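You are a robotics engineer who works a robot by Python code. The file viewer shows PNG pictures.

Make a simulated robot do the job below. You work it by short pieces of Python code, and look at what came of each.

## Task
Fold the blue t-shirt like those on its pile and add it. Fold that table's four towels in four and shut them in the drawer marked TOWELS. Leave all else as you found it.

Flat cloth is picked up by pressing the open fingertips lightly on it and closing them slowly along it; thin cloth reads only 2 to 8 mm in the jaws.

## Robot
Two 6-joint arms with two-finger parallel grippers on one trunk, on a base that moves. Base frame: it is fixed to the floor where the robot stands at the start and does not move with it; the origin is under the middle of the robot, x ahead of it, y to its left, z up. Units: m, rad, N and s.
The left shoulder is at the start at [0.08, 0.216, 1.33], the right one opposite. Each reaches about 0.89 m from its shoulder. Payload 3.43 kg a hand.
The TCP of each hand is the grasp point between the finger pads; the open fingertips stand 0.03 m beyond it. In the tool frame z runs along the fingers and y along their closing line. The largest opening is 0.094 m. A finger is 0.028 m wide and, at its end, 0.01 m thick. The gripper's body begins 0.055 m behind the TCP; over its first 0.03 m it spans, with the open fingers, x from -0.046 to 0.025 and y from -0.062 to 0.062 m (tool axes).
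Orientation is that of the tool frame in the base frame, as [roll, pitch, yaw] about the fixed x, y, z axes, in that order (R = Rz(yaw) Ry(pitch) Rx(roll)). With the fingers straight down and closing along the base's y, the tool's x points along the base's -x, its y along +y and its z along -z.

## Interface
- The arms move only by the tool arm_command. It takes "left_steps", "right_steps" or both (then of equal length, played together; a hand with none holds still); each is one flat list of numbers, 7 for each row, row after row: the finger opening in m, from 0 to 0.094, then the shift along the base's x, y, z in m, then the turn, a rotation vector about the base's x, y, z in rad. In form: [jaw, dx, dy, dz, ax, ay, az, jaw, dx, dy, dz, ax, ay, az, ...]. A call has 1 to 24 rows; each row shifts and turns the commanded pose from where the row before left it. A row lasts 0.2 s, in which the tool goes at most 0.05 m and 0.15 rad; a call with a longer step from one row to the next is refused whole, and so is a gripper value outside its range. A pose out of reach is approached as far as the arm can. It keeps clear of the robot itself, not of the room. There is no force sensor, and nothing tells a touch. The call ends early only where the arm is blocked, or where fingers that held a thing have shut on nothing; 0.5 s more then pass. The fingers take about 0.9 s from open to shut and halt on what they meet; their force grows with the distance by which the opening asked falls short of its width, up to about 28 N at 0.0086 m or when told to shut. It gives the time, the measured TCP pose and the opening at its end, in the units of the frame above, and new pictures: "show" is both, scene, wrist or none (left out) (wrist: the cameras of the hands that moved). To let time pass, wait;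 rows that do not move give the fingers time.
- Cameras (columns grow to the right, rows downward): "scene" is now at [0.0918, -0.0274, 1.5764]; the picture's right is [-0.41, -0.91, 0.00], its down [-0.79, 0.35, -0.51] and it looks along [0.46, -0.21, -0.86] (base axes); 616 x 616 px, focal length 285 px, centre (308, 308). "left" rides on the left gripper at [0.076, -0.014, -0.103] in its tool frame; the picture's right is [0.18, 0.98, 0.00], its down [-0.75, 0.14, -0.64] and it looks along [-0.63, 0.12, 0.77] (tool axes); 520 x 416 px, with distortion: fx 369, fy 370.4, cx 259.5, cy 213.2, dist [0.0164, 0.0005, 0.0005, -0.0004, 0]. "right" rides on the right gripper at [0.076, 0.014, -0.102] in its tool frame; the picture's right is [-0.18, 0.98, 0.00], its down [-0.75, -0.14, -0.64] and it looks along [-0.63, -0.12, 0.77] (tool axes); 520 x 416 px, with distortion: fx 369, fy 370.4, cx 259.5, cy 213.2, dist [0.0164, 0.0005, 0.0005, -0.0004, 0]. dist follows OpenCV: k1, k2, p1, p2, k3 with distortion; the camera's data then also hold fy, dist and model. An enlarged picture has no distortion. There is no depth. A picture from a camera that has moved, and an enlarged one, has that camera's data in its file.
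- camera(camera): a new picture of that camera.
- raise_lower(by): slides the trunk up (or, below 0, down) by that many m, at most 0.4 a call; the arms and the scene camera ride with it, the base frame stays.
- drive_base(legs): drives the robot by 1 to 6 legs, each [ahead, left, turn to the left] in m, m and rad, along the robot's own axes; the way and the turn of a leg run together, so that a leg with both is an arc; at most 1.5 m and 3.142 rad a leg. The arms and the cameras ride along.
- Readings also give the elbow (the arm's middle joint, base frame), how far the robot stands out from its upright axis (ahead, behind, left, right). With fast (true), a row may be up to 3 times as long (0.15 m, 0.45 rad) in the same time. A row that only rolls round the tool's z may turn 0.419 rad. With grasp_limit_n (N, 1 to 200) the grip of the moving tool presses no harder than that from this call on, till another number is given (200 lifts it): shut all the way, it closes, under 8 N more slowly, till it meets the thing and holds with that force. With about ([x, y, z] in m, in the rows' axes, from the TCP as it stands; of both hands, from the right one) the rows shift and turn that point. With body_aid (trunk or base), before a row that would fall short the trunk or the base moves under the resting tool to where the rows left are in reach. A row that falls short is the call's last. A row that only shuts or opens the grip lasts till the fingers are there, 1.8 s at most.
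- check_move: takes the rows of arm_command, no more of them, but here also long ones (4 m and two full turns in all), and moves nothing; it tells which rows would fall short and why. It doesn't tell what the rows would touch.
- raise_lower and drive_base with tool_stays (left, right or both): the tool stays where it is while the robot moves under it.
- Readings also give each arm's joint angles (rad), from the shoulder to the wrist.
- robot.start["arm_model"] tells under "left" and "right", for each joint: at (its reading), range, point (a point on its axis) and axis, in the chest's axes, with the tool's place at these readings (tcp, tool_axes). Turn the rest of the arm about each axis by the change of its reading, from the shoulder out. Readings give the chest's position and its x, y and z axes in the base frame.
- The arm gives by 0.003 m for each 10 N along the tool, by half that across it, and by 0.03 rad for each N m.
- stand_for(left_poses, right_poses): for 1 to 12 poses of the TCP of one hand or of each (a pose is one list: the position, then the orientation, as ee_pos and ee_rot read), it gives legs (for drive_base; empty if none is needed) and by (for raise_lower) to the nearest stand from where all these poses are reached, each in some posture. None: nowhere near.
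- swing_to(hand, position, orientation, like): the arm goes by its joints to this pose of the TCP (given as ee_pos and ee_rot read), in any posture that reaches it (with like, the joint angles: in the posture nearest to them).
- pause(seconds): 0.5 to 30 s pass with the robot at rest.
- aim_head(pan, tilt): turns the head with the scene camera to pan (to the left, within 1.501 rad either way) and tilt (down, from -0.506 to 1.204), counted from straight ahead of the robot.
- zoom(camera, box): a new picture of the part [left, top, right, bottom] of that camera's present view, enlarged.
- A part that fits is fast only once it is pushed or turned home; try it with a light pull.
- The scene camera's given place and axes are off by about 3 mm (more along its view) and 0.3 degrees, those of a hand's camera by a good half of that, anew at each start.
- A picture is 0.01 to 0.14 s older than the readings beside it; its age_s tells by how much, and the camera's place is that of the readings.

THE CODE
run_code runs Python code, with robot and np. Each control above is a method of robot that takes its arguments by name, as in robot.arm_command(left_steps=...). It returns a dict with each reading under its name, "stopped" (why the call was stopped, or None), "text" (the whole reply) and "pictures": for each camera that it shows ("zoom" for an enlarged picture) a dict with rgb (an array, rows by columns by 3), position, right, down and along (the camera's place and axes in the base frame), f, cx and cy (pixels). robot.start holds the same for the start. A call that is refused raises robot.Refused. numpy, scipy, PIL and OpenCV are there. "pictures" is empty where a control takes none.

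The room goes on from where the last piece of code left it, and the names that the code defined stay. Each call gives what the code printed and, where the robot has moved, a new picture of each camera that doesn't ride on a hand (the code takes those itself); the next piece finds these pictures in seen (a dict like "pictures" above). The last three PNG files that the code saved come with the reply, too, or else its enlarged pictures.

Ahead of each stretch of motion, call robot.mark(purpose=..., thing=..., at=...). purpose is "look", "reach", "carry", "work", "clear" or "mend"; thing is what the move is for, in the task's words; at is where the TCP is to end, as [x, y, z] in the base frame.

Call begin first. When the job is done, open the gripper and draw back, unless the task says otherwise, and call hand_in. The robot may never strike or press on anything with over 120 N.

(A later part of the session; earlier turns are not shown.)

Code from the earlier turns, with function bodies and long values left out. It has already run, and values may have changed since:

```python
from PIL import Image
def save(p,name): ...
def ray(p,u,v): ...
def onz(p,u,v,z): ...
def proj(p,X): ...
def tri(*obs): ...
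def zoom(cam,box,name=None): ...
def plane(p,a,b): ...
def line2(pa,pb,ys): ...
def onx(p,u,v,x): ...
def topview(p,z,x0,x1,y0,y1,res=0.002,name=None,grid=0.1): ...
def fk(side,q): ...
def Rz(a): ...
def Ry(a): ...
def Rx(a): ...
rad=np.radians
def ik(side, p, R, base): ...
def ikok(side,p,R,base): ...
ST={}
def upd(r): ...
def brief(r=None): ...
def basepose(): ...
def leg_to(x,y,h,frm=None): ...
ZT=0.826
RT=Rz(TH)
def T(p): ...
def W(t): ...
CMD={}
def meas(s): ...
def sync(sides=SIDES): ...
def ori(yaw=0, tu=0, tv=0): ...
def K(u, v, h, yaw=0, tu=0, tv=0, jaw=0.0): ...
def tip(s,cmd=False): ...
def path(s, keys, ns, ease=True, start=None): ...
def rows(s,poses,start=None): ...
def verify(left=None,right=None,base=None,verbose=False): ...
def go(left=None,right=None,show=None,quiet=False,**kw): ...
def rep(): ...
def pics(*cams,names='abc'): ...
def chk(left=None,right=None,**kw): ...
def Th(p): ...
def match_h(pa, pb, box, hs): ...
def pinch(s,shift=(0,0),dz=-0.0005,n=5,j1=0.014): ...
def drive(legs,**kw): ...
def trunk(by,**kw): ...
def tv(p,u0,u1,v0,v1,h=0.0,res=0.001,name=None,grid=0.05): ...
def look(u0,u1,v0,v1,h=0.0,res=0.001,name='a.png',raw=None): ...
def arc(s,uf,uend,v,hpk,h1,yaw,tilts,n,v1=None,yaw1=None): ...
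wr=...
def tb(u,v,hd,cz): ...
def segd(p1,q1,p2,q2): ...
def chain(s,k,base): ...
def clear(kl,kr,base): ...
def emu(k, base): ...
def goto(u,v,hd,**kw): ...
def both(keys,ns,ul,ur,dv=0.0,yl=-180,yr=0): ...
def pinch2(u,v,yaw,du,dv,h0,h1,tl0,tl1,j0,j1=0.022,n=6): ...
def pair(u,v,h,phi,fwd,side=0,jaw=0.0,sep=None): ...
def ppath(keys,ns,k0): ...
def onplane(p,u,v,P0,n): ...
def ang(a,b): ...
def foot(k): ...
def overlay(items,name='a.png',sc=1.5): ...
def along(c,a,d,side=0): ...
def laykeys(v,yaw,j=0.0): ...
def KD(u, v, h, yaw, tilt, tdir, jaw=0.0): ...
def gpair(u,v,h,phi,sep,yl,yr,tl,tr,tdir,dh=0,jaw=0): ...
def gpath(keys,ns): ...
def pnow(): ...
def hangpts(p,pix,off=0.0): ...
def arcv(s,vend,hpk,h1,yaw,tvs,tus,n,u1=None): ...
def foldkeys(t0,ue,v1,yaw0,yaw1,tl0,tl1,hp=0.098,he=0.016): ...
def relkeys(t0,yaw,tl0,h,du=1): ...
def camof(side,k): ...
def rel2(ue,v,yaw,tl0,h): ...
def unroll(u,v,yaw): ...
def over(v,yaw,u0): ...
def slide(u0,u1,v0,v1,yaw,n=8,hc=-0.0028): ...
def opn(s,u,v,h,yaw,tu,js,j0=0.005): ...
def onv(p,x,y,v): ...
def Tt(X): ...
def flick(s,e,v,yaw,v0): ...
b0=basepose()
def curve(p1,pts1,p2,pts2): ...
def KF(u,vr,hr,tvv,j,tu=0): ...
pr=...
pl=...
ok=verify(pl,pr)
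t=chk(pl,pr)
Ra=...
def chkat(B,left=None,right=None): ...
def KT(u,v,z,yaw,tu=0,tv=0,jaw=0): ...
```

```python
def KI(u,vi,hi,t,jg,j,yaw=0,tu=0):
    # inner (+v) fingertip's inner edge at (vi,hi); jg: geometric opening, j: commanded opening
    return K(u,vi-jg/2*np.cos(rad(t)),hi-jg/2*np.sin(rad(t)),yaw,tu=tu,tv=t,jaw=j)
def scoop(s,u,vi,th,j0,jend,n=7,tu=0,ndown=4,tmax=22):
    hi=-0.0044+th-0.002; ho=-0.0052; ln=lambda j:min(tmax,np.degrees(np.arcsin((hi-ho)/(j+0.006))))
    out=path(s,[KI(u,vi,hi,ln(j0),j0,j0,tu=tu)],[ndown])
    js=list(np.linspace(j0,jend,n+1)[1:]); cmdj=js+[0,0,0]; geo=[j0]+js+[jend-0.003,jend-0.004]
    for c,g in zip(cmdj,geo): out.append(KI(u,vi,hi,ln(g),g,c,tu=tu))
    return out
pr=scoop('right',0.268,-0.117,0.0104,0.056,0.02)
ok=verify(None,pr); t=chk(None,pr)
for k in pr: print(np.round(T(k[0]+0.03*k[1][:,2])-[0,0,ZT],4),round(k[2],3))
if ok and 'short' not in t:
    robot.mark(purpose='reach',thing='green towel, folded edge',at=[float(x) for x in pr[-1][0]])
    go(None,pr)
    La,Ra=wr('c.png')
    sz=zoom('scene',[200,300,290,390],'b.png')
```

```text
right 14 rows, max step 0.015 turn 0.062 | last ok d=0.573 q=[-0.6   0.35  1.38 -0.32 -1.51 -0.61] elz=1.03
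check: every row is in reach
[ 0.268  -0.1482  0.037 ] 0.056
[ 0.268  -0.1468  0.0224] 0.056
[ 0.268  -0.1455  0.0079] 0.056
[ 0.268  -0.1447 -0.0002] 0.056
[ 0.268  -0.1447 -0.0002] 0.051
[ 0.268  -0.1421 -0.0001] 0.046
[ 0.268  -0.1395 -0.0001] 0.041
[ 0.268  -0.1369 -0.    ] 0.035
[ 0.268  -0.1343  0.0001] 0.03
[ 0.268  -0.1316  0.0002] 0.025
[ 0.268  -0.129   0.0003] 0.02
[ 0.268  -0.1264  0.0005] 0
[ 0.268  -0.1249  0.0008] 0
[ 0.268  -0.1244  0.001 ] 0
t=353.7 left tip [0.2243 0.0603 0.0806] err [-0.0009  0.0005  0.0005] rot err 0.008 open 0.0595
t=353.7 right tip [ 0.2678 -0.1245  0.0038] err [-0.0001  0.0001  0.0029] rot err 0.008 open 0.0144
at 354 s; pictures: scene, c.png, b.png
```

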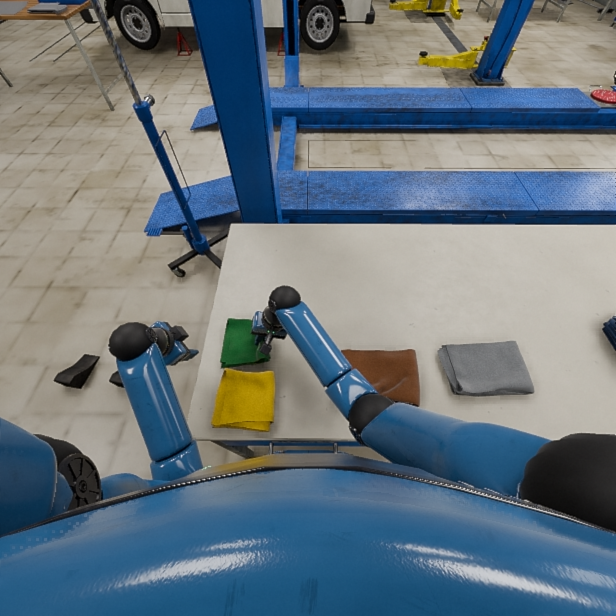

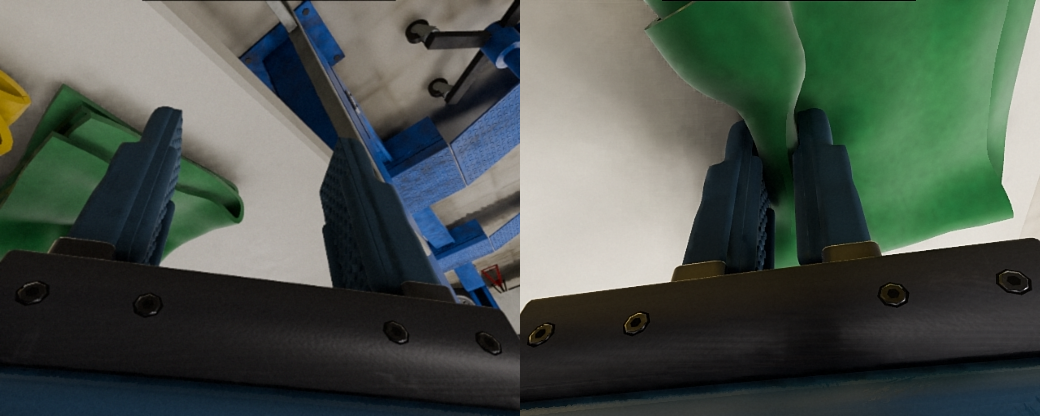

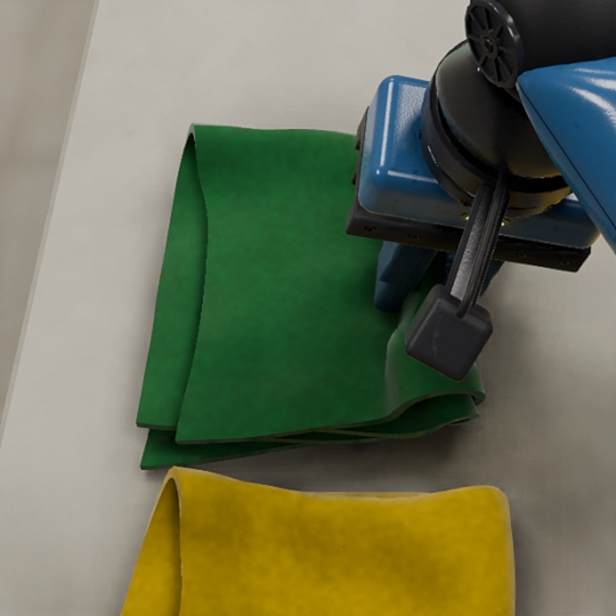

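```python
pr=path('right',[K(0.270,-0.122,0.04,0,tv=20,tu=0.5),K(0.275,-0.125,0.09,0,tv=17,tu=2)],[3,3])
ok=verify(None,pr); t=chk(None,pr)
if ok and 'short' not in t:
    robot.mark(purpose='carry',thing='green towel',at=[float(x) for x in pr[-1][0]])
    go(None,pr)
    La,Ra=wr('c.png')
    sz=zoom('scene',[200,280,310,390],'b.png')
```

```text
right 6 rows, max step 0.020 turn 0.023 | last ok d=0.536 q=[-0.63  0.43  1.56 -0.22 -1.78 -0.7 ] elz=1.05
check: every row is in reach
t=355.3 left tip [0.2245 0.0604 0.0805] err [-0.0007  0.0006  0.0004] rot err 0.008 open 0.0595
t=355.3 right tip [ 0.2748 -0.1246  0.0909] err [-0.      0.0005  0.0009] rot err 0.007 open 0.0138
at 356 s; pictures: scene, c.png, b.png
```

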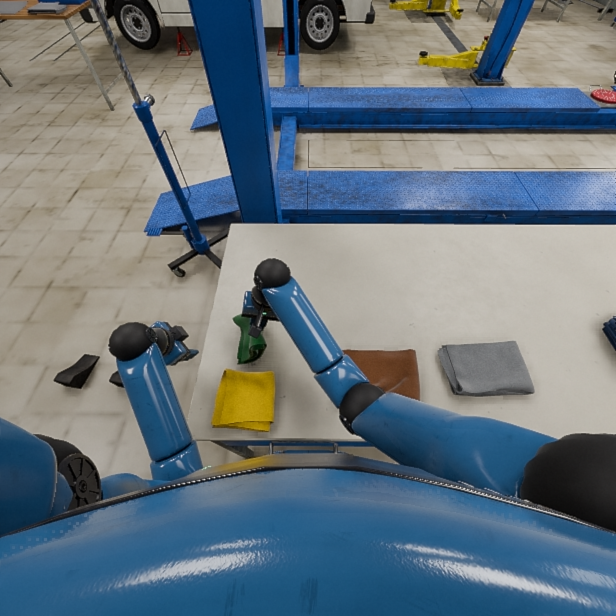

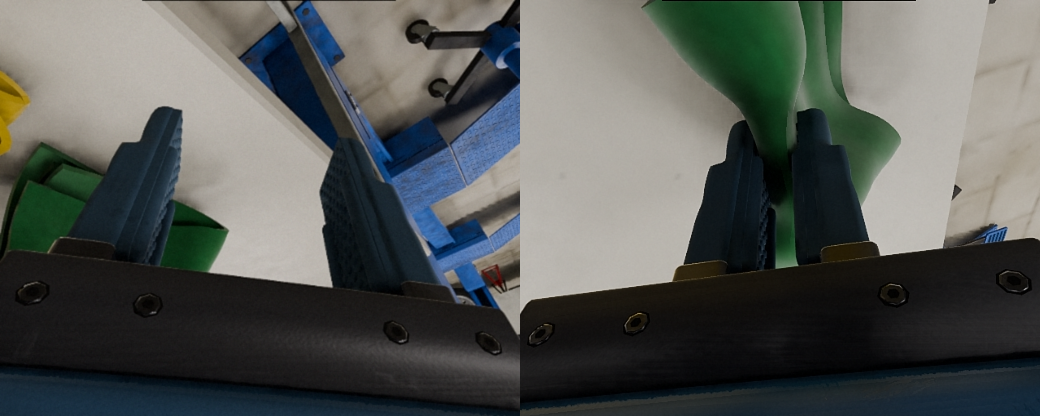

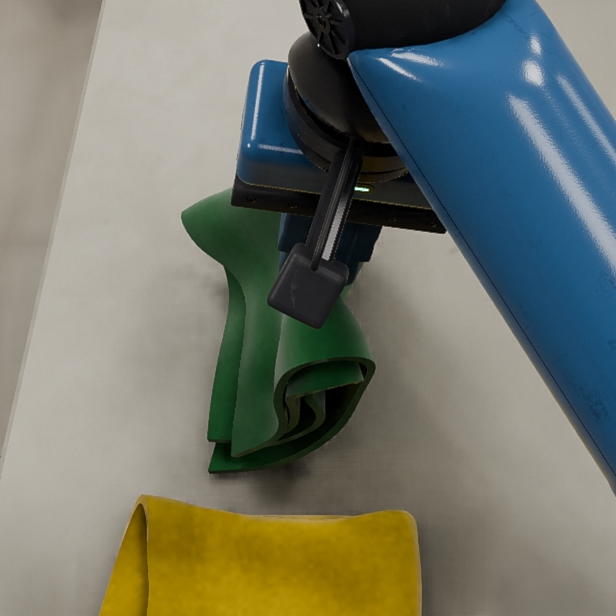

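```python
pr=path('right',[K(0.29,-0.16,0.15,0,tv=17,tu=6),K(0.33,-0.36,0.17,0,tv=15,tu=13)],[3,7])
ok=verify(None,pr); t=chk(None,pr)
S1=(-0.56,-0.50,8)
B=tb(*S1,1.36); M=Rz(B[2]-b0[2]); pe=M@(pr[-1][0]-[b0[0],b0[1],0])+[B[0],B[1],0]; print('right tcp after drive',T(pe))
print(leg_to(*B[:3]))
if ok and 'short' not in t:
    robot.mark(purpose='carry',thing='green towel',at=[float(x) for x in pe])
    go(None,pr)
    La,Ra=wr('c.png')
    sz=zoom('scene',[230,220,400,390],'b.png')
```

```text
right 10 rows, max step 0.041 turn 0.026 | last BAD['wrist'] d=0.434 q=[-0.15  0.33  1.99 -0.25 -2.04 -0.27] elz=1.03
     (6, "BAD['wrist'] d=0.454 q=[-0.38  0.37  1.91 -0.21 -2.01 -0.47] elz=1.04")
     (7, "BAD['wrist'] d=0.444 q=[-0.3   0.35  1.95 -0.22 -2.02 -0.4 ] elz=1.03")
     (8, "BAD['wrist'] d=0.437 q=[-0.21  0.33  1.98 -0.24 -2.03 -0.32] elz=1.03")
     (9, "BAD['wrist'] d=0.434 q=[-0.15  0.33  1.99 -0.25 -2.04 -0.27] elz=1.03")
check: right hand would fall short: row 8, 10 (row 8: joint 5 at its end (1 is at the shoulder); short by 0.025 m and 0.017 rad; the last pose is in reach with the trunk moved by 0.05 m; with body_aid the robot looks for a place from which the rows are in reach)
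right tcp after drive [-0.0212 -0.5263  1.0242]
[-0.3693252781209866, -0.20831213904077042, 0.13975909879437834]
at 356 s; pictures: scene
```

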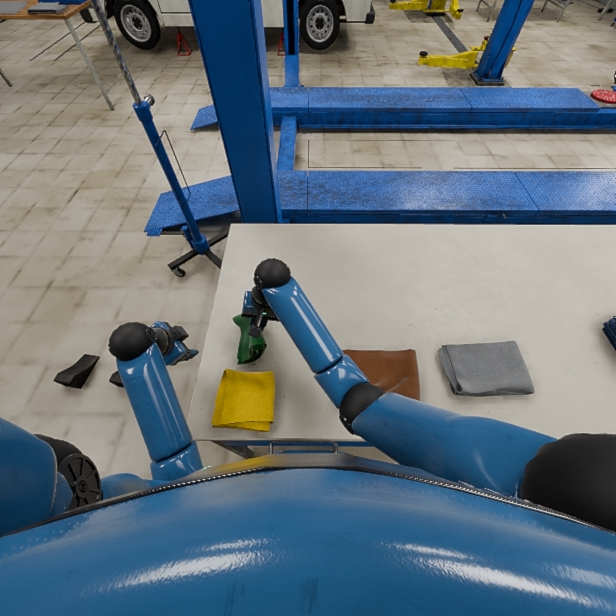

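```python
pr=path('right',[K(0.30,-0.16,0.15,0,tv=17,tu=7),K(0.36,-0.35,0.168,0,tv=15,tu=15)],[3,7])
ok=verify(None,pr); t=chk(None,pr)
pe=M@(pr[-1][0]-[b0[0],b0[1],0])+[B[0],B[1],0]; print('right tcp after drive',T(pe))
if ok and 'short' not in t:
    robot.mark(purpose='carry',thing='green towel',at=[float(x) for x in pe])
    go(None,pr)
    La,Ra=wr('c.png')
    sz=zoom('scene',[230,220,400,390],'b.png')
```

```text
right 10 rows, max step 0.039 turn 0.032 | last ok d=0.458 q=[-0.17  0.38  1.9  -0.23 -1.96 -0.25] elz=1.04
check: every row is in reach
right tcp after drive [ 0.0061 -0.5124  1.022 ]
t=358.0 left tip [0.2249 0.0603 0.081 ] err [-0.0003  0.0004  0.0009] rot err 0.008 open 0.0595
t=358.0 right tip [ 0.3599 -0.3499  0.1681] err [0.0001 0.0003 0.0002] rot err 0.012 open 0.0131
at 360 s; pictures: scene, c.png, b.png
```

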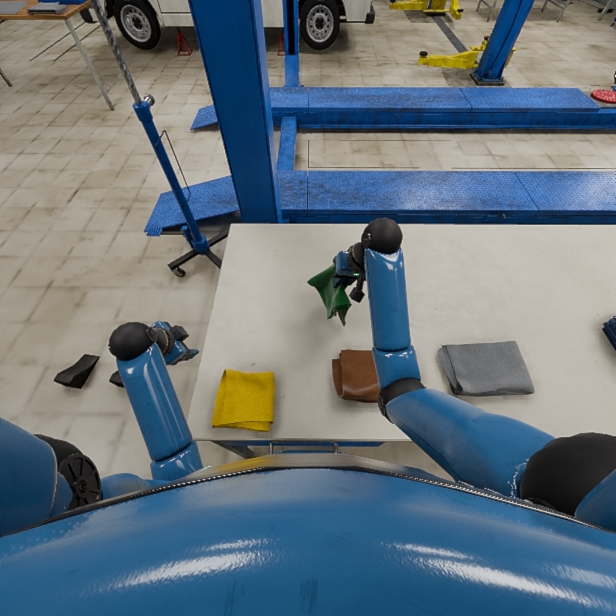

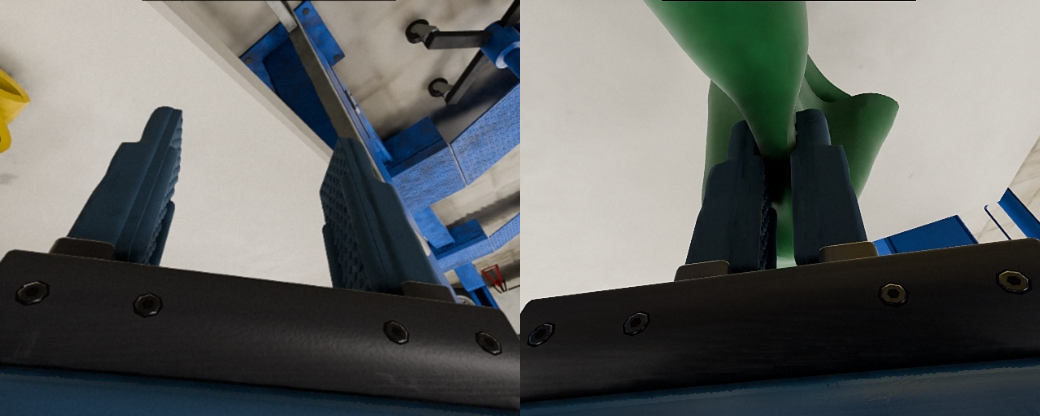

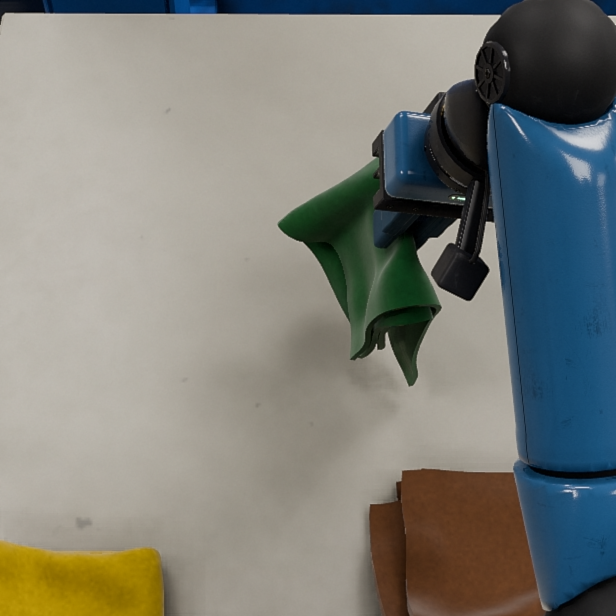

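```python
for h in(0.01,0.02,0.03,0.04,0.06): print(h,Th(onz(sz,412,385,ZT+h)))
print('start in table frame',T([0,0,0]), ST['stands out'])
save(robot.start['pictures']['scene'],'a.png')
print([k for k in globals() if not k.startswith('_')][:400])
```

```text
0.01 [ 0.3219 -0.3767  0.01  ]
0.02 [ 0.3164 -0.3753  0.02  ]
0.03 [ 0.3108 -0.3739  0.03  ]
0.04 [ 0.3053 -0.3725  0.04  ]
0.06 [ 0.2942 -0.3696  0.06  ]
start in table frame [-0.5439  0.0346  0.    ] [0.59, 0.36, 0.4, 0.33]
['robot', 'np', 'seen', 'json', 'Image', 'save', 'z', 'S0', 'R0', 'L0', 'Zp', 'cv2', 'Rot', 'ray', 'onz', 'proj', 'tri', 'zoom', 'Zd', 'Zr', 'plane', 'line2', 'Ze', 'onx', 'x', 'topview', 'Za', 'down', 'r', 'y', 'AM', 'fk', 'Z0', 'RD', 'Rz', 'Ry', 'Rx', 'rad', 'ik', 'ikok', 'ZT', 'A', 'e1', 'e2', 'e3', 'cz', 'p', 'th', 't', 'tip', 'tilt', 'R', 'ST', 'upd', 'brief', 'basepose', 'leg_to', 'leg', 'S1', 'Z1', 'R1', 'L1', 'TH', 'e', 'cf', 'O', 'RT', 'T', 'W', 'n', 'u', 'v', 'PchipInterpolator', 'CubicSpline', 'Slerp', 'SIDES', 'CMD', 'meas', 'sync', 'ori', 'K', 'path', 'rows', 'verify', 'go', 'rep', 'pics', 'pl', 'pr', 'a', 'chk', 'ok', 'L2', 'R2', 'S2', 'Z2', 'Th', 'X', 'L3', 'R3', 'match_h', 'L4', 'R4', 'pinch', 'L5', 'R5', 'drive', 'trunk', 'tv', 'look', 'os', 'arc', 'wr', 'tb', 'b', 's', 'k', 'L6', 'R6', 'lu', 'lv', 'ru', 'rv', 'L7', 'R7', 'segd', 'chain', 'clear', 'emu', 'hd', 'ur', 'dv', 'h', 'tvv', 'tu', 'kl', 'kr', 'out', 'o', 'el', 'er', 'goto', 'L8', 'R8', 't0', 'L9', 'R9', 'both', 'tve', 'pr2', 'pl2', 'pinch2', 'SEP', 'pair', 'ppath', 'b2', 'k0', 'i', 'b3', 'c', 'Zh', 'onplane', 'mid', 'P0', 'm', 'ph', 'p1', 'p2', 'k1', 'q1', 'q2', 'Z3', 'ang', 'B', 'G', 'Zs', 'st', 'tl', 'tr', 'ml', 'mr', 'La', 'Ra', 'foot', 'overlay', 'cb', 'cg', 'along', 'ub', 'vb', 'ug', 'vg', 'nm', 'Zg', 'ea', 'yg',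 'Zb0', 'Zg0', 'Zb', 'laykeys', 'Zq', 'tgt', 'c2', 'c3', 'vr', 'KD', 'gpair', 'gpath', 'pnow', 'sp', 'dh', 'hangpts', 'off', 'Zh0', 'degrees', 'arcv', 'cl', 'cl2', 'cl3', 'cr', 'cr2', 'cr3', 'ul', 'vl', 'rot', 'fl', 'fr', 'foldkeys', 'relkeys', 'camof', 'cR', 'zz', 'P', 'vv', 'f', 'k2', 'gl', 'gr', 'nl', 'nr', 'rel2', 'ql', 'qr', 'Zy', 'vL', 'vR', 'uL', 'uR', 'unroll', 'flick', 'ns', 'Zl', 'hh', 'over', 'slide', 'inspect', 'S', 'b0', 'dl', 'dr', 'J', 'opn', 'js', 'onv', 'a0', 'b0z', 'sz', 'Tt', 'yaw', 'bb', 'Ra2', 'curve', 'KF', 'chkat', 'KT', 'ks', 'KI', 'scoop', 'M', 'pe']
at 360 s; pictures: a.png
```

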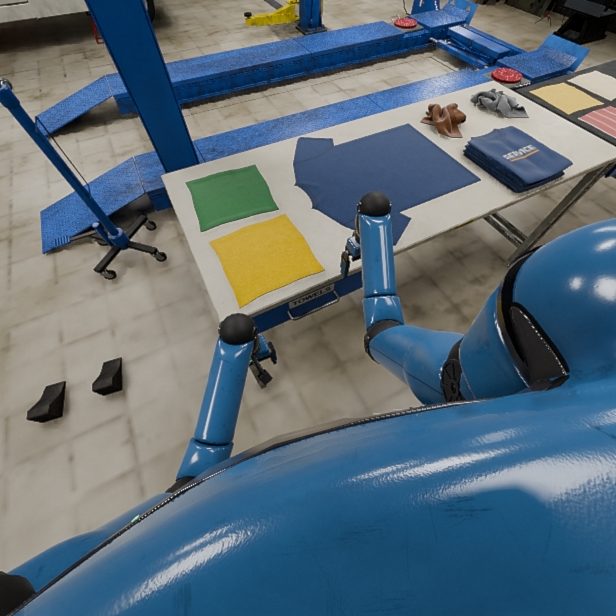

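```python
pr=path('right',[K(0.385,-0.345,0.198,0,tv=15,tu=18)],[3])
ok=verify(None,pr); t=chk(None,pr)
pe=M@(pr[-1][0]-[b0[0],b0[1],0])+[B[0],B[1],0]; print('right tcp after drive',T(pe))
if ok and 'short' not in t:
    robot.mark(purpose='carry',thing='green towel',at=[float(x) for x in pe])
    go(None,pr)
    r=goto(-0.56,-0.50,8); b0=basepose(); rep()
    La,Ra=wr('c.png')
    S,=pics('scene',names='a')
    c=proj(S,np.array([W([0,-0.265,0.74])]))[0]; print(c)
    sz=zoom('scene',[c[0]-75,c[1]-75,c[0]+75,c[1]+75],'b.png')
```

```text
right 3 rows, max step 0.013 turn 0.017 | last ok d=0.464 q=[-0.17  0.45  1.87 -0.22 -1.96 -0.25] elz=1.05
check: every row is in reach
right tcp after drive [ 0.0287 -0.5041  1.0516]
t=360.8 left tip [0.2248 0.06   0.0809] err [-0.0003  0.0001  0.0008] rot err 0.008 open 0.0595
t=360.8 right tip [ 0.3848 -0.3446  0.1985] err [-0.0001  0.0006  0.0006] rot err 0.009 open 0.0131
t 364.1 stopped None base(table) [-0.5548 -0.5021  1.3601] head 0.136
t=364.1 left tip [-0.1728 -0.1203  0.0797] err [0. 0. 0.] rot err 0.000 open 0.0595
t=364.1 right tip [ 0.0406 -0.4994  0.1975] err [0. 0. 0.] rot err 0.000 open 0.0131
[262.0894 325.3482]
at 365 s; pictures: scene, c.png, a.png, b.png
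```

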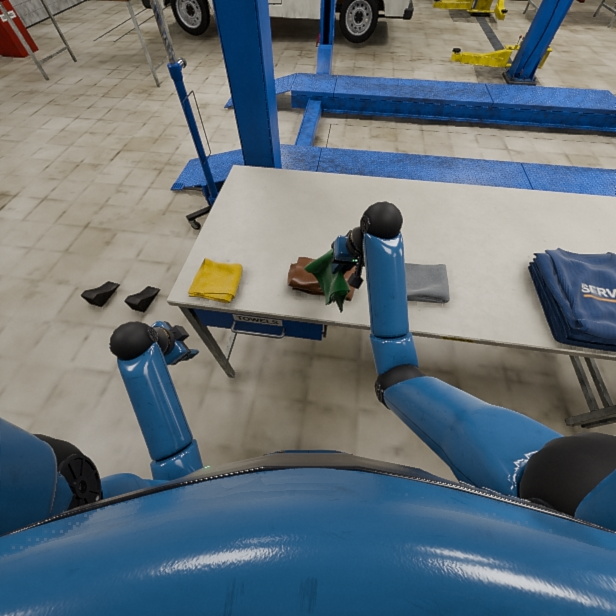

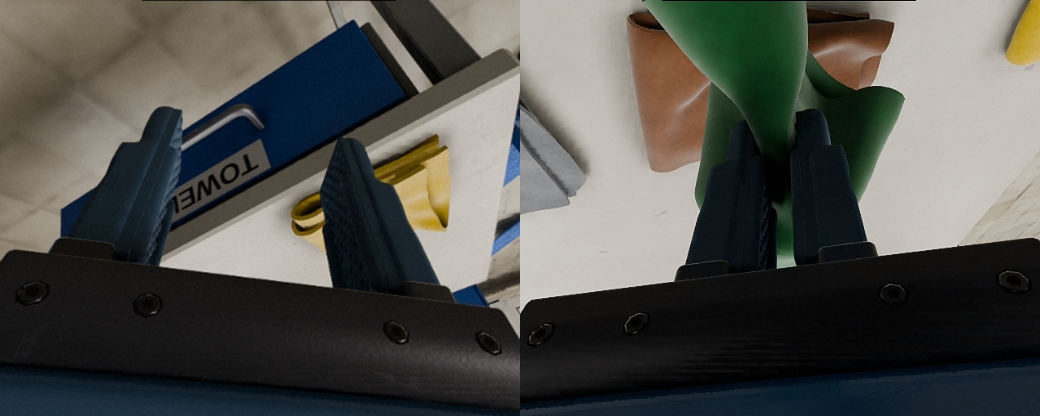

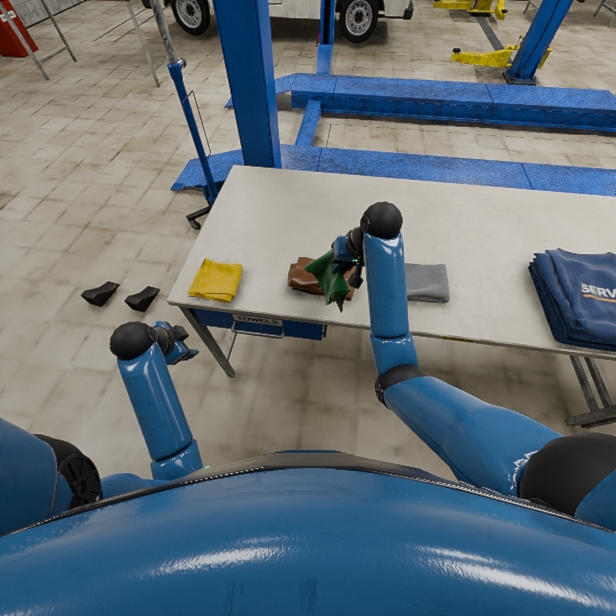

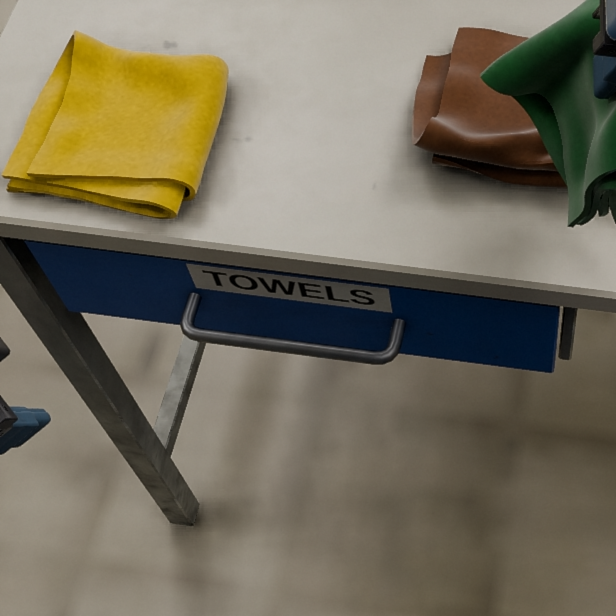

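```python
a=zoom('left',[160,10,440,234],'c.png')
sz2=zoom('scene',[220,295,300,375],'b.png')
```

```text
at 365 s; pictures: c.png, b.png
```

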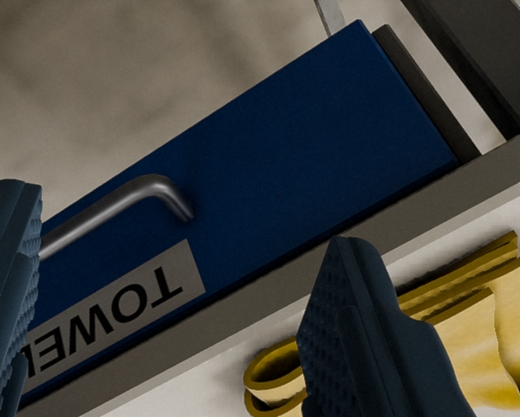

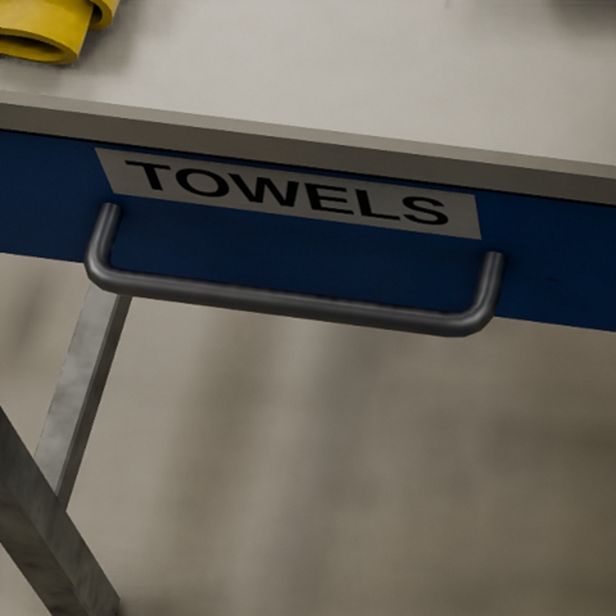

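```python
def Tz(X): return np.round(T(X[0]),4),X[1]
print('post root',Tz(tri((a,188,216),(sz2,112,209))))
print('bend',Tz(tri((a,155,183),(sz2,99,274))))
print('label bl',Tz(tri((a,186,239),(sz2,113,193))))
print('label tl',Tz(tri((a,206,292),(sz2,95,148))))
print('front bl',Tz(tri((a,359,20),(sz,68,310))))
print('bar'); curve(a,[(50,244),(90,219),(120,199)],sz2,[(110,279),(200,292),(300,307),(440,324)])
def onu(p,x,y,u):
    o,d=ray(p,x,y); o2=T(o); d2=RT.T@d; return np.round(o2+d2*(u-o2[0])/d2[0],4)
print('right post root',onu(sz2,494,259,0.004),'front br',onu(sz,553,371,0.004),'front tr',onu(sz,559,306,0.004),'front bl',onu(sz,68,310,0.004))
print('table edge',[np.round(Th(onz(sz,x,y,ZT-0.004)),4) for x,y in((5,218),(300,254),(610,291))])
print('front tl',onu(a,459,163,0.004),'table bottom edge',onu(a,330,239,0.0))
```

```text
post root (array([ 0.0039, -0.163 ,  0.7296]), [0.001, 0.001])
bend (array([-0.0286, -0.1655,  0.727 ]), [0.001, 0.001])
label bl (array([ 0.0028, -0.1679,  0.7458]), [0.0018, 0.0018])
label tl (array([ 0.0039, -0.1679,  0.7841]), [0.0014, 0.0014])
front bl (array([ 0.0046, -0.0301,  0.6704]), [0.0017, 0.0017])
bar
   (array([-0.0279, -0.2386, -0.1053]), [0.0001, 0.0001])
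   (array([-0.0271, -0.2101, -0.1056]), [0.0, 0.0])
   (array([-0.0266, -0.189 , -0.1063]), [0.0002, 0.0002])
right post root [ 0.004  -0.3415  0.728 ] front br [ 0.004  -0.4763  0.6728] front tr [ 0.004  -0.4764  0.7903] front bl [ 0.004  -0.0306  0.6745]
table edge [array([ 0.0059, -0.0244, -0.004 ]), array([ 0.005 , -0.2684, -0.004 ]), array([ 0.0048, -0.5147, -0.004 ])]
front tl [ 0.004  -0.0301  0.7901] table bottom edge [ 0.     -0.0985  0.795 ]
at 365 s; pictures: none, as the robot has not moved
```

```python
print([np.round(T(onz(sz2,x,y,0.729)),4) for x,y in((150,285),(300,307),(430,323))],[np.round(T(onz(a,x,y,0.729)),4) for x,y in((50,244),(90,219),(120,199))])
TU=38; HV=-0.262
def KH(u,z,back=0.0,jaw=0.03,v=None,tu=None):
    tu=TU if tu is None else tu; R=ori(-90,tu,0)
    return (W([u,HV if v is None else v,z])-(0.013+back)*R[:,2],R,jaw)
ks=[KH(u,0.728) for u in(-0.031,-0.12,-0.2,-0.25,-0.3,-0.34,-0.37)]
for k in ks: print(ikok('left',k[0],k[1],b0))
print(chkat(b0,ks))
pl=path('left',[K(-0.135,-0.2,0.012,-68,tu=32,jaw=0.045),KH(-0.031,0.728,0.055,0.03)],[4,5])
ok=verify(pl); t=chk(pl); print(min(clear(x,CMD['right'],b0) for x in pl))
if ok and 'short' not in t:
    robot.mark(purpose='reach',thing='handle of the TOWELS drawer',at=[float(x) for x in KH(-0.031,0.728)[0]])
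    go(pl)
    La,=pics('left',names='c')
    sz=zoom('scene',[215,280,315,380],'b.png')
```

```text
[array([-0.0309, -0.19  ,  0.729 ]), array([-0.0326, -0.2598,  0.729 ]), array([-0.0325, -0.3192,  0.729 ])] [array([-0.0354, -0.2341,  0.729 ]), array([-0.035 , -0.2063,  0.729 ]), array([-0.0354, -0.1857,  0.729 ])]
ok d=0.572 q=[-0.09 -0.    1.38  0.04 -0.71 -1.64] elz=1.00
ok d=0.524 q=[-0.07 -0.25  1.61  0.06 -0.71 -1.67] elz=1.00
ok d=0.491 q=[-0.04 -0.45  1.76  0.09 -0.65 -1.72] elz=1.02
ok d=0.476 q=[-0.01 -0.58  1.82  0.14 -0.59 -1.79] elz=1.04
ok d=0.466 q=[ 0.08 -0.7   1.86  0.27 -0.53 -1.98] elz=1.06
ok d=0.462 q=[ 0.34 -0.79  1.88  0.56 -0.56 -2.44] elz=1.08
ok d=0.461 q=[ 1.38 -0.83  1.89  0.74 -1.14  2.84] elz=1.09
left hand would fall short: row 6, 7 (row 6: the arm would meet the robot's body; short by 0.013 m and 0.0 rad; another posture of the arm reaches the last pose; with body_aid the robot looks for a place from which the rows are in reach)
left 9 rows, max step 0.032 turn 0.128 | last ok d=0.517 q=[-0.08 -0.13  1.65  0.04 -0.86 -1.64] elz=1.00
check: every row is in reach
0.3689768169669633
t=367.9 left tip [-0.0563 -0.262  -0.0663] err [-0.002   0.      0.0017] rot err 0.001 open 0.0314
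t=367.9 right tip [ 0.0388 -0.5005  0.1983] err [-0.0019 -0.0011  0.0008] rot err 0.002 open 0.0131
at 368 s; pictures: scene, c.png, b.png
```

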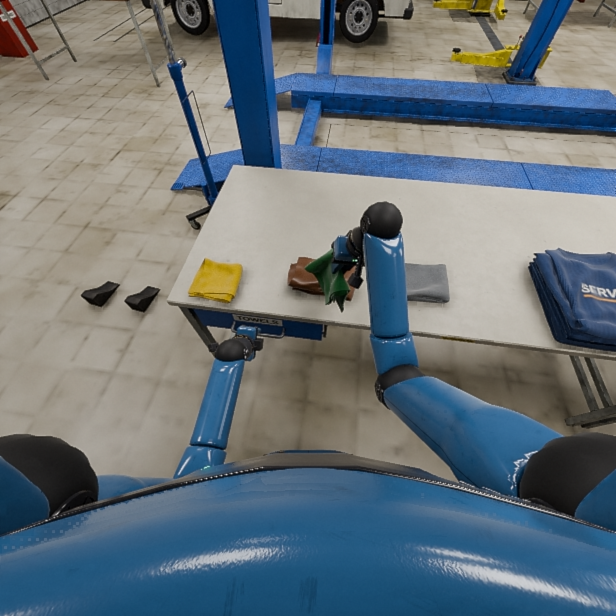

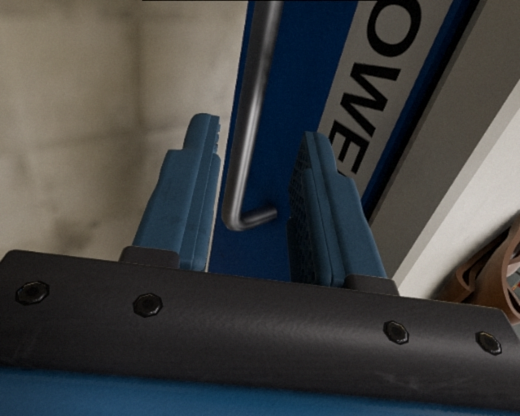

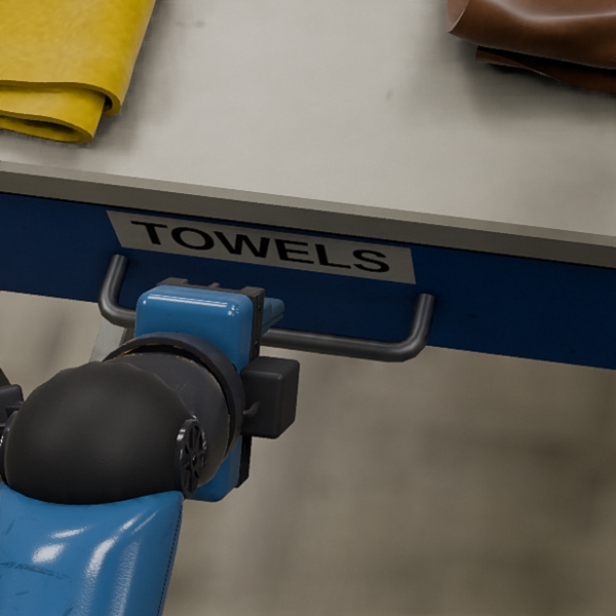

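```python
print('right bend',Tz(tri((La,233,222),(sz,411,349))),'root',Tz(tri((La,272,213),(sz,426,299))))
print([np.round(T(onz(La,x,y,0.728)),4) for x,y in((267,5),(249,110),(234,200))])
print(proj(La,np.array([W([-0.031,v,0.728]) for v in(-0.2,-0.26,-0.32)])))
```

```text
right bend (array([-0.0297, -0.3393,  0.726 ]), [0.0024, 0.0024]) root (array([ 0.0022, -0.3423,  0.7276]), [0.0023, 0.0023])
[array([-0.0379, -0.2163,  0.728 ]), array([-0.0376, -0.2618,  0.728 ]), array([-0.0369, -0.3179,  0.728 ])]
[[288.9215 -41.9477]
 [260.2319 104.9476]
 [241.5742 200.08  ]]
at 368 s; pictures: none, as the robot has not moved
```

```python
sync(); CMD['right']=(CMD['right'][0],CMD['right'][1],0.0)
pl=path('left',[KH(-0.0368,0.7275,0.0,0.03)],[4])
pl+=[(pl[-1][0],pl[-1][1],0.0)]
ok=verify(pl); t=chk(pl)
if ok and 'short' not in t:
    robot.mark(purpose='reach',thing='handle of the TOWELS drawer',at=[float(x) for x in pl[-1][0]])
    go(pl)
    La,=pics('left',names='c')
```

```text
left 5 rows, max step 0.018 turn 0.000 | last ok d=0.571 q=[-0.09 -0.01  1.39  0.05 -0.71 -1.65] elz=1.00
check: every row is in reach
t=369.8 left tip [-0.0255 -0.2624 -0.1113] err [ 0.0008 -0.0004  0.0006] rot err 0.005 open 0.0118
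t=369.8 right tip [ 0.0389 -0.5006  0.1983] err [ 0.0001 -0.0001  0.    ] rot err 0.000 open 0.0131
at 370 s; pictures: scene, c.png
```

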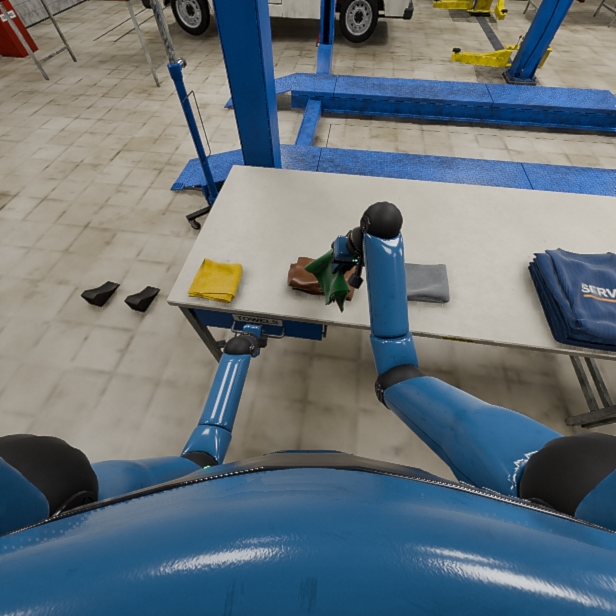

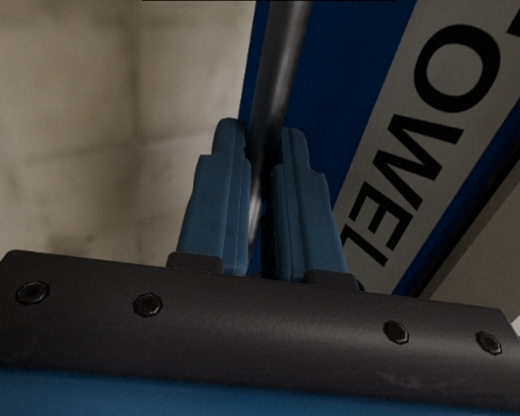

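```python
robot.mark(purpose='work',thing='TOWELS drawer, pull open',at=[float(x) for x in KH(-0.217,0.7275)[0]])
pl=[KH(-0.0368-d,0.7275,0,0.0) for d in(0.003,0.008,0.015)]
r=go(pl)
e=RT.T@(meas('left')[0]-CMD['left'][0])
if not r['stopped'] and abs(e[0])<0.006 and ST['left_opening']>0.008:
    pl=path('left',[KH(-0.217,0.7275,0,0.0)],[9])
    if verify(pl): go(pl)
La,Ra=wr('c.png')
sz=zoom('scene',[160,250,360,450],'b.png')
```

```text
t=370.9 left tip [-0.039  -0.2623 -0.1113] err [ 0.0022 -0.0003  0.0005] rot err 0.009 open 0.0118
t=370.9 right tip [ 0.0382 -0.5008  0.1987] err [-0.0006 -0.0003  0.0004] rot err 0.000 open 0.0131
left 9 rows, max step 0.020 turn 0.000 | last ok d=0.487 q=[-0.03 -0.49  1.78  0.11 -0.63 -1.75] elz=1.02
t=373.2 left tip [-0.2034 -0.2608 -0.1111] err [0.003  0.0012 0.0007] rot err 0.009 open 0.0118
t=373.2 right tip [ 0.0391 -0.4997  0.1981] err [ 0.0003  0.0008 -0.0002] rot err 0.000 open 0.0131
at 373 s; pictures: scene, c.png, b.png
```

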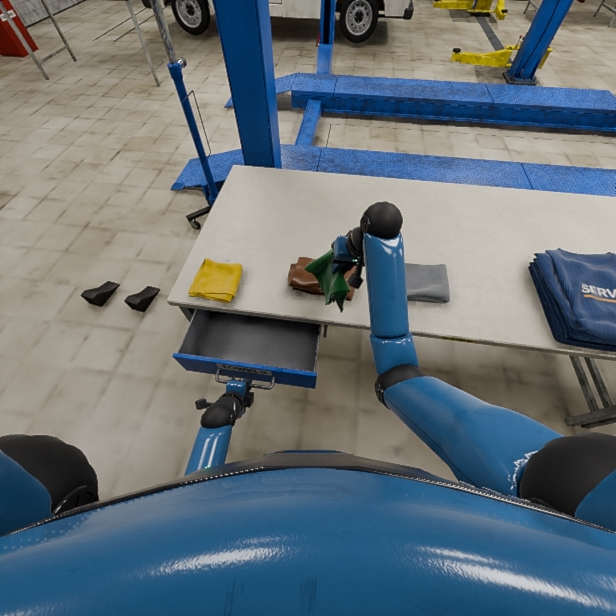

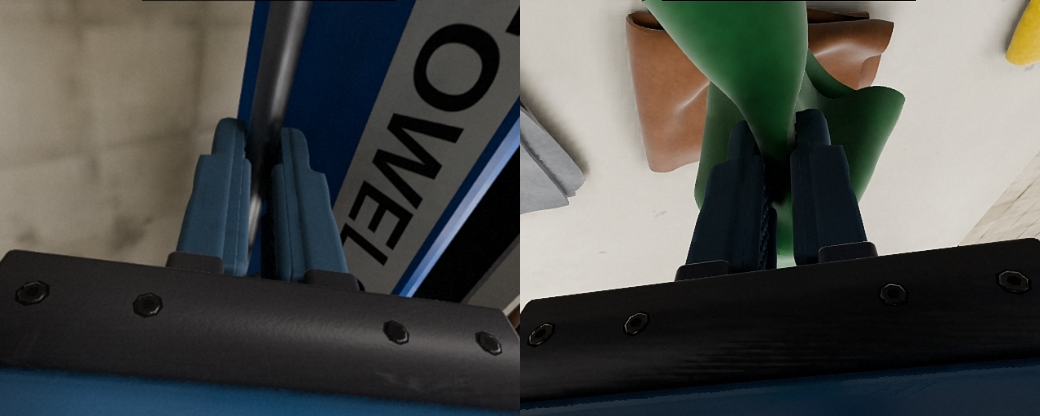

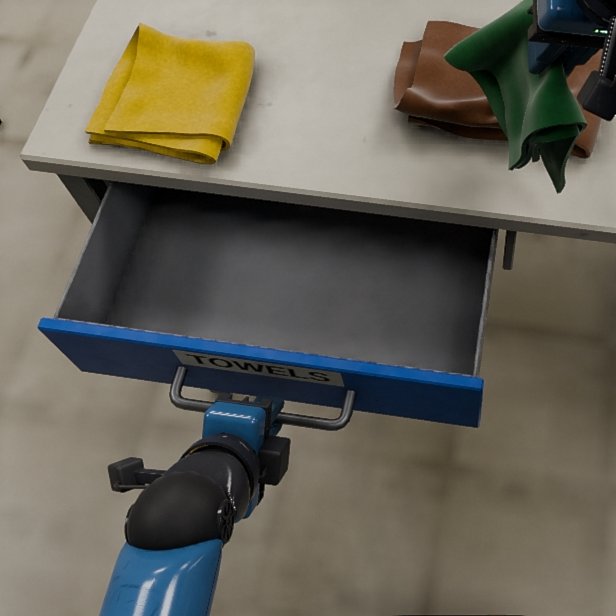

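```python
a=zoom('left',[380,150,520,310])
im=np.clip((a['rgb']/255.)**0.45*1.4,0,1); Image.fromarray((im*255).astype(np.uint8)).save('c.png')
sz=zoom('scene',[170,280,340,400])
im=np.clip((sz['rgb']/255.)**0.5*1.2,0,1); Image.fromarray((im*255).astype(np.uint8)).save('b.png')
print(T(La['position']))
for x,y in((519,170),(519,200),(519,230),(470,260),(430,295)):
    o,d=ray(La,x,y); print((x,y),np.round(RT.T@d/np.linalg.norm(d),2))
```

```text
[-0.2959 -0.1842  0.8105]
(519, 170) [ 0.93 -0.34 -0.14]
(519, 200) [ 0.91 -0.39 -0.1 ]
(519, 230) [ 0.89 -0.44 -0.06]
(470, 260) [ 0.84 -0.54 -0.1 ]
(430, 295) [ 0.76 -0.64 -0.11]
at 373 s; pictures: c.png, b.png
```

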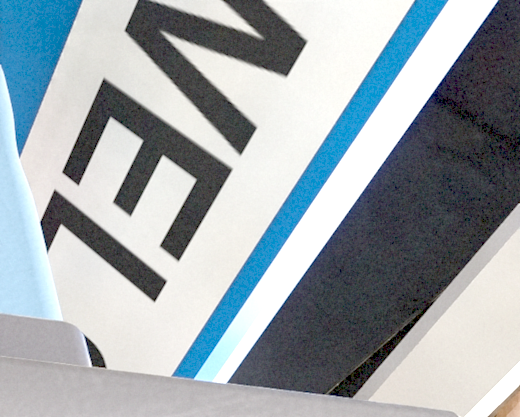

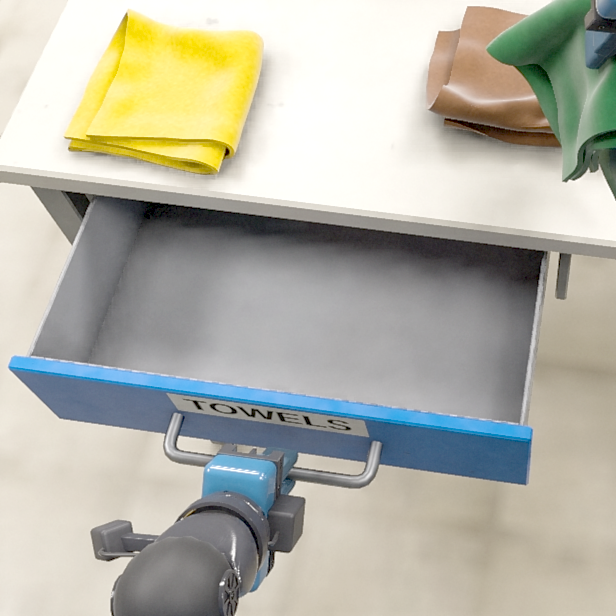

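```python
def onvz(p,x,y,v):
    o,d=ray(p,x,y); o2=T(o); d2=RT.T@d; return np.round(o2+d2*(v-o2[1])/d2[1],4)
print('back corner',onvz(a,445,100,-0.466),onvz(a,515,140,-0.466))
print('wall top',onvz(a,335,392,-0.466),onvz(a,425,305,-0.466))
for z_ in(0.775,0.78,0.785):
    print(z_,'right wall top',[np.round(T(onz(sz,x,y,z_)),4) for x,y in((546,255),(526,420))],'left wall top',[np.round(T(onz(sz,x,y,z_)),4) for x,y in((93,199),(28,352))])
print('front top',[np.round(T(onz(sz,x,y,0.79)),4) for x,y in((13,357),(531,427),(9,366),(531,440))])
for v in(-0.038,-0.042,-0.046): print('floor-left wall',v,[onvz(sz,x,y,v) for x,y in((90,355),(115,285),(140,220))])
```

```text
back corner [ 0.3508 -0.466   0.7008] [ 0.3518 -0.466   0.7446]
wall top [ 0.058  -0.466   0.7813] [ 0.1489 -0.466   0.7791]
0.775 right wall top [array([ 0.0083, -0.4678,  0.775 ]), array([-0.1516, -0.4691,  0.775 ])] left wall top [array([ 0.0097, -0.0322,  0.775 ]), array([-0.1499, -0.0309,  0.775 ])]
0.78 right wall top [array([ 0.0055, -0.468 ,  0.78  ]), array([-0.1535, -0.4692,  0.78  ])] left wall top [array([ 0.0068, -0.0349,  0.78  ]), array([-0.1518, -0.0336,  0.78  ])]
0.785 right wall top [array([ 0.0027, -0.4681,  0.785 ]), array([-0.1553, -0.4693,  0.785 ])] left wall top [array([ 0.004 , -0.0377,  0.785 ]), array([-0.1536, -0.0363,  0.785 ])]
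front top [array([-0.1616, -0.0282,  0.79  ]), array([-0.1625, -0.4743,  0.79  ]), array([-0.17 , -0.028,  0.79 ]), array([-0.1734, -0.4756,  0.79  ])]
floor-left wall -0.038 [array([-0.1085, -0.038 ,  0.6769]), array([-0.0329, -0.038 ,  0.6803]), array([ 0.0448, -0.038 ,  0.6797])]
floor-left wall -0.042 [array([-0.1116, -0.042 ,  0.6852]), array([-0.0367, -0.042 ,  0.6885]), array([ 0.0403, -0.042 ,  0.688 ])]
floor-left wall -0.046 [array([-0.1147, -0.046 ,  0.6935]), array([-0.0405, -0.046 ,  0.6967]), array([ 0.0358, -0.046 ,  0.6962])]
at 373 s; pictures: none, as the robot has not moved
```

```python
FL=0.681-ZT
keys={'brown0':('right',K(0.17,-0.565,0.0,0,tv=10)),'brown1':('right',K(0.17,-0.54,0.0,0,tv=22)),
'grey0':('right',K(0.195,-0.885,0.0,0,tv=10)),'grey1':('right',K(0.195,-0.86,0.0,0,tv=22)),
'yel0':('left',K(0.10,-0.16,0,0,tv=10)),'yel1':('left',K(0.10,-0.135,0,0,tv=22)),
'bigT':('right',K(-0.19,-0.10,FL+0.21,0,tv=15)),'bigM':('right',K(-0.19,-0.16,FL+0.10,0,tv=25)),'bigE':('right',K(-0.19,-0.26,FL+0.02,0,tv=20)),
'smT':('right',K(-0.10,-0.27,FL+0.12,0,tv=15,tu=5)),'smE':('right',K(-0.085,-0.37,FL+0.02,0,tv=15,tu=5)),
'ylT':('left',K(-0.10,-0.27,FL+0.14,0,tv=15,tu=5)),'ylE':('left',K(-0.085,-0.37,FL+0.04,0,tv=15,tu=5))}
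res=[]
for u in(-0.47,-0.49,-0.51):
  for v in np.arange(-0.62,-0.39,0.02):
    for hd in(0,5,10,15,20,25):
      for cz in(1.30,1.33,1.36):
        B=tb(u,v,hd,cz); ds=[]; bad=0
        for nm,(s,k) in keys.items():
            q,d,el=ik(s,k[0],k[1],B); ds.append(d)
            if q is None or abs(q[4])>2.0 or q[0]<-1.1: bad+=1
        res.append((bad,round(max(ds),3),u,round(v,2),hd,cz))
res.sort(); print(*res[:8],sep='\n')
for u in(-0.49,-0.51): print([r for r in res if r[2]==u][:4])
pl=path('left',[KH(-0.328,0.7275,0,0.0)],[6]); verify(pl); t=chk(pl)
```

```text
(0, np.float64(0.629), -0.47, np.float64(-0.52), 20, 1.3)
(0, np.float64(0.63), -0.47, np.float64(-0.54), 15, 1.3)
(0, np.float64(0.63), -0.47, np.float64(-0.54), 20, 1.3)
(0, np.float64(0.632), -0.47, np.float64(-0.56), 15, 1.3)
(0, np.float64(0.633), -0.47, np.float64(-0.56), 20, 1.3)
(0, np.float64(0.637), -0.47, np.float64(-0.58), 20, 1.3)
(0, np.float64(0.638), -0.47, np.float64(-0.52), 15, 1.3)
(0, np.float64(0.638), -0.47, np.float64(-0.5), 20, 1.3)
[(0, np.float64(0.641), -0.49, np.float64(-0.56), 15, 1.3), (0, np.float64(0.646), -0.49, np.float64(-0.52), 20, 1.3), (0, np.float64(0.647), -0.49, np.float64(-0.54), 15, 1.3), (0, np.float64(0.648), -0.49, np.float64(-0.54), 20, 1.3)]
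[(0, np.float64(0.658), -0.51, np.float64(-0.56), 15, 1.3), (0, np.float64(0.661), -0.51, np.float64(-0.58), 15, 1.3), (0, np.float64(0.664), -0.51, np.float64(-0.52), 20, 1.3), (0, np.float64(0.665), -0.51, np.float64(-0.54), 15, 1.3)]
left 6 rows, max step 0.022 turn 0.000 | last ok d=0.463 q=[ 0.21 -0.76  1.88  0.43 -0.52 -2.22] elz=1.07
check: every row is in reach
at 373 s; pictures: scene
```

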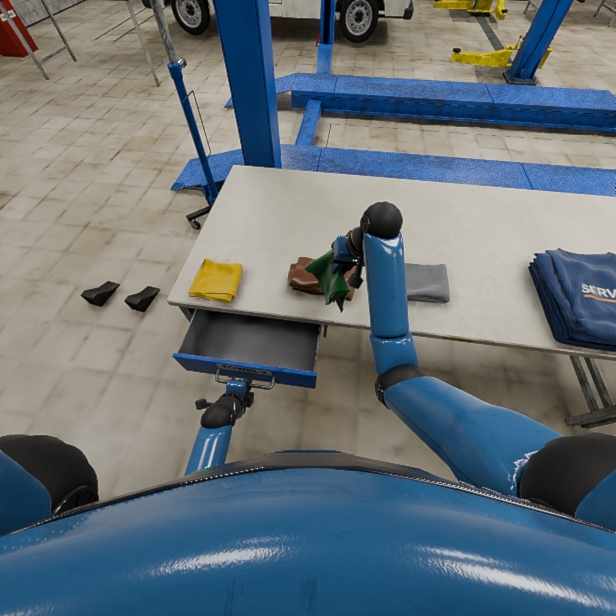

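```python
p1=path('left',[KH(-0.328,0.7275,0,0.0)],[7])
p2=[KH(-0.3255,0.7278,0,0.022),KH(-0.3255,0.7278,0.002,0.034)]
p2+=path('left',[KH(-0.3255,0.7278,0.024,0.034,tu=35),K(-0.335,-0.262,-0.02,-86,tu=27,jaw=0.04),K(-0.24,-0.23,0.05,-62,tu=24,jaw=0.05),K(-0.06,-0.16,0.07,-22,tu=12,tv=4,jaw=0.056)],[2,3,5,7],start=p2[-1])
ok=verify(p1+p2); t=chk(p1+p2); print(min(clear(x,CMD['right'],b0) for x in p2))
if ok and 'short' not in t:
    robot.mark(purpose='work',thing='TOWELS drawer, pull open',at=[float(x) for x in p1[-1][0]])
    r=go(p1)
    e=RT.T@(meas('left')[0]-CMD['left'][0])
    if not r['stopped'] and abs(e[0])<0.006:
        robot.mark(purpose='clear',thing='handle of the TOWELS drawer',at=[float(x) for x in p2[-1][0]])
        go(p2)
    La,Ra=wr('c.png')
    sz=zoom('scene',[140,250,360,470],'b.png')
```

```text
left 26 rows, max step 0.033 turn 0.109 | last ok d=0.473 q=[ 0.11  0.21  1.83 -0.02 -1.82 -0.63] elz=1.01
check: left hand would fall short: row 9, 10, 11 (row 9: the arm would meet the robot's body; short by 0.006 m and 0.017 rad; another posture of the arm reaches the last pose; with body_aid the robot looks for a place from which the rows are in reach)
0.36777491507468574
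at 373 s; pictures: scene
```

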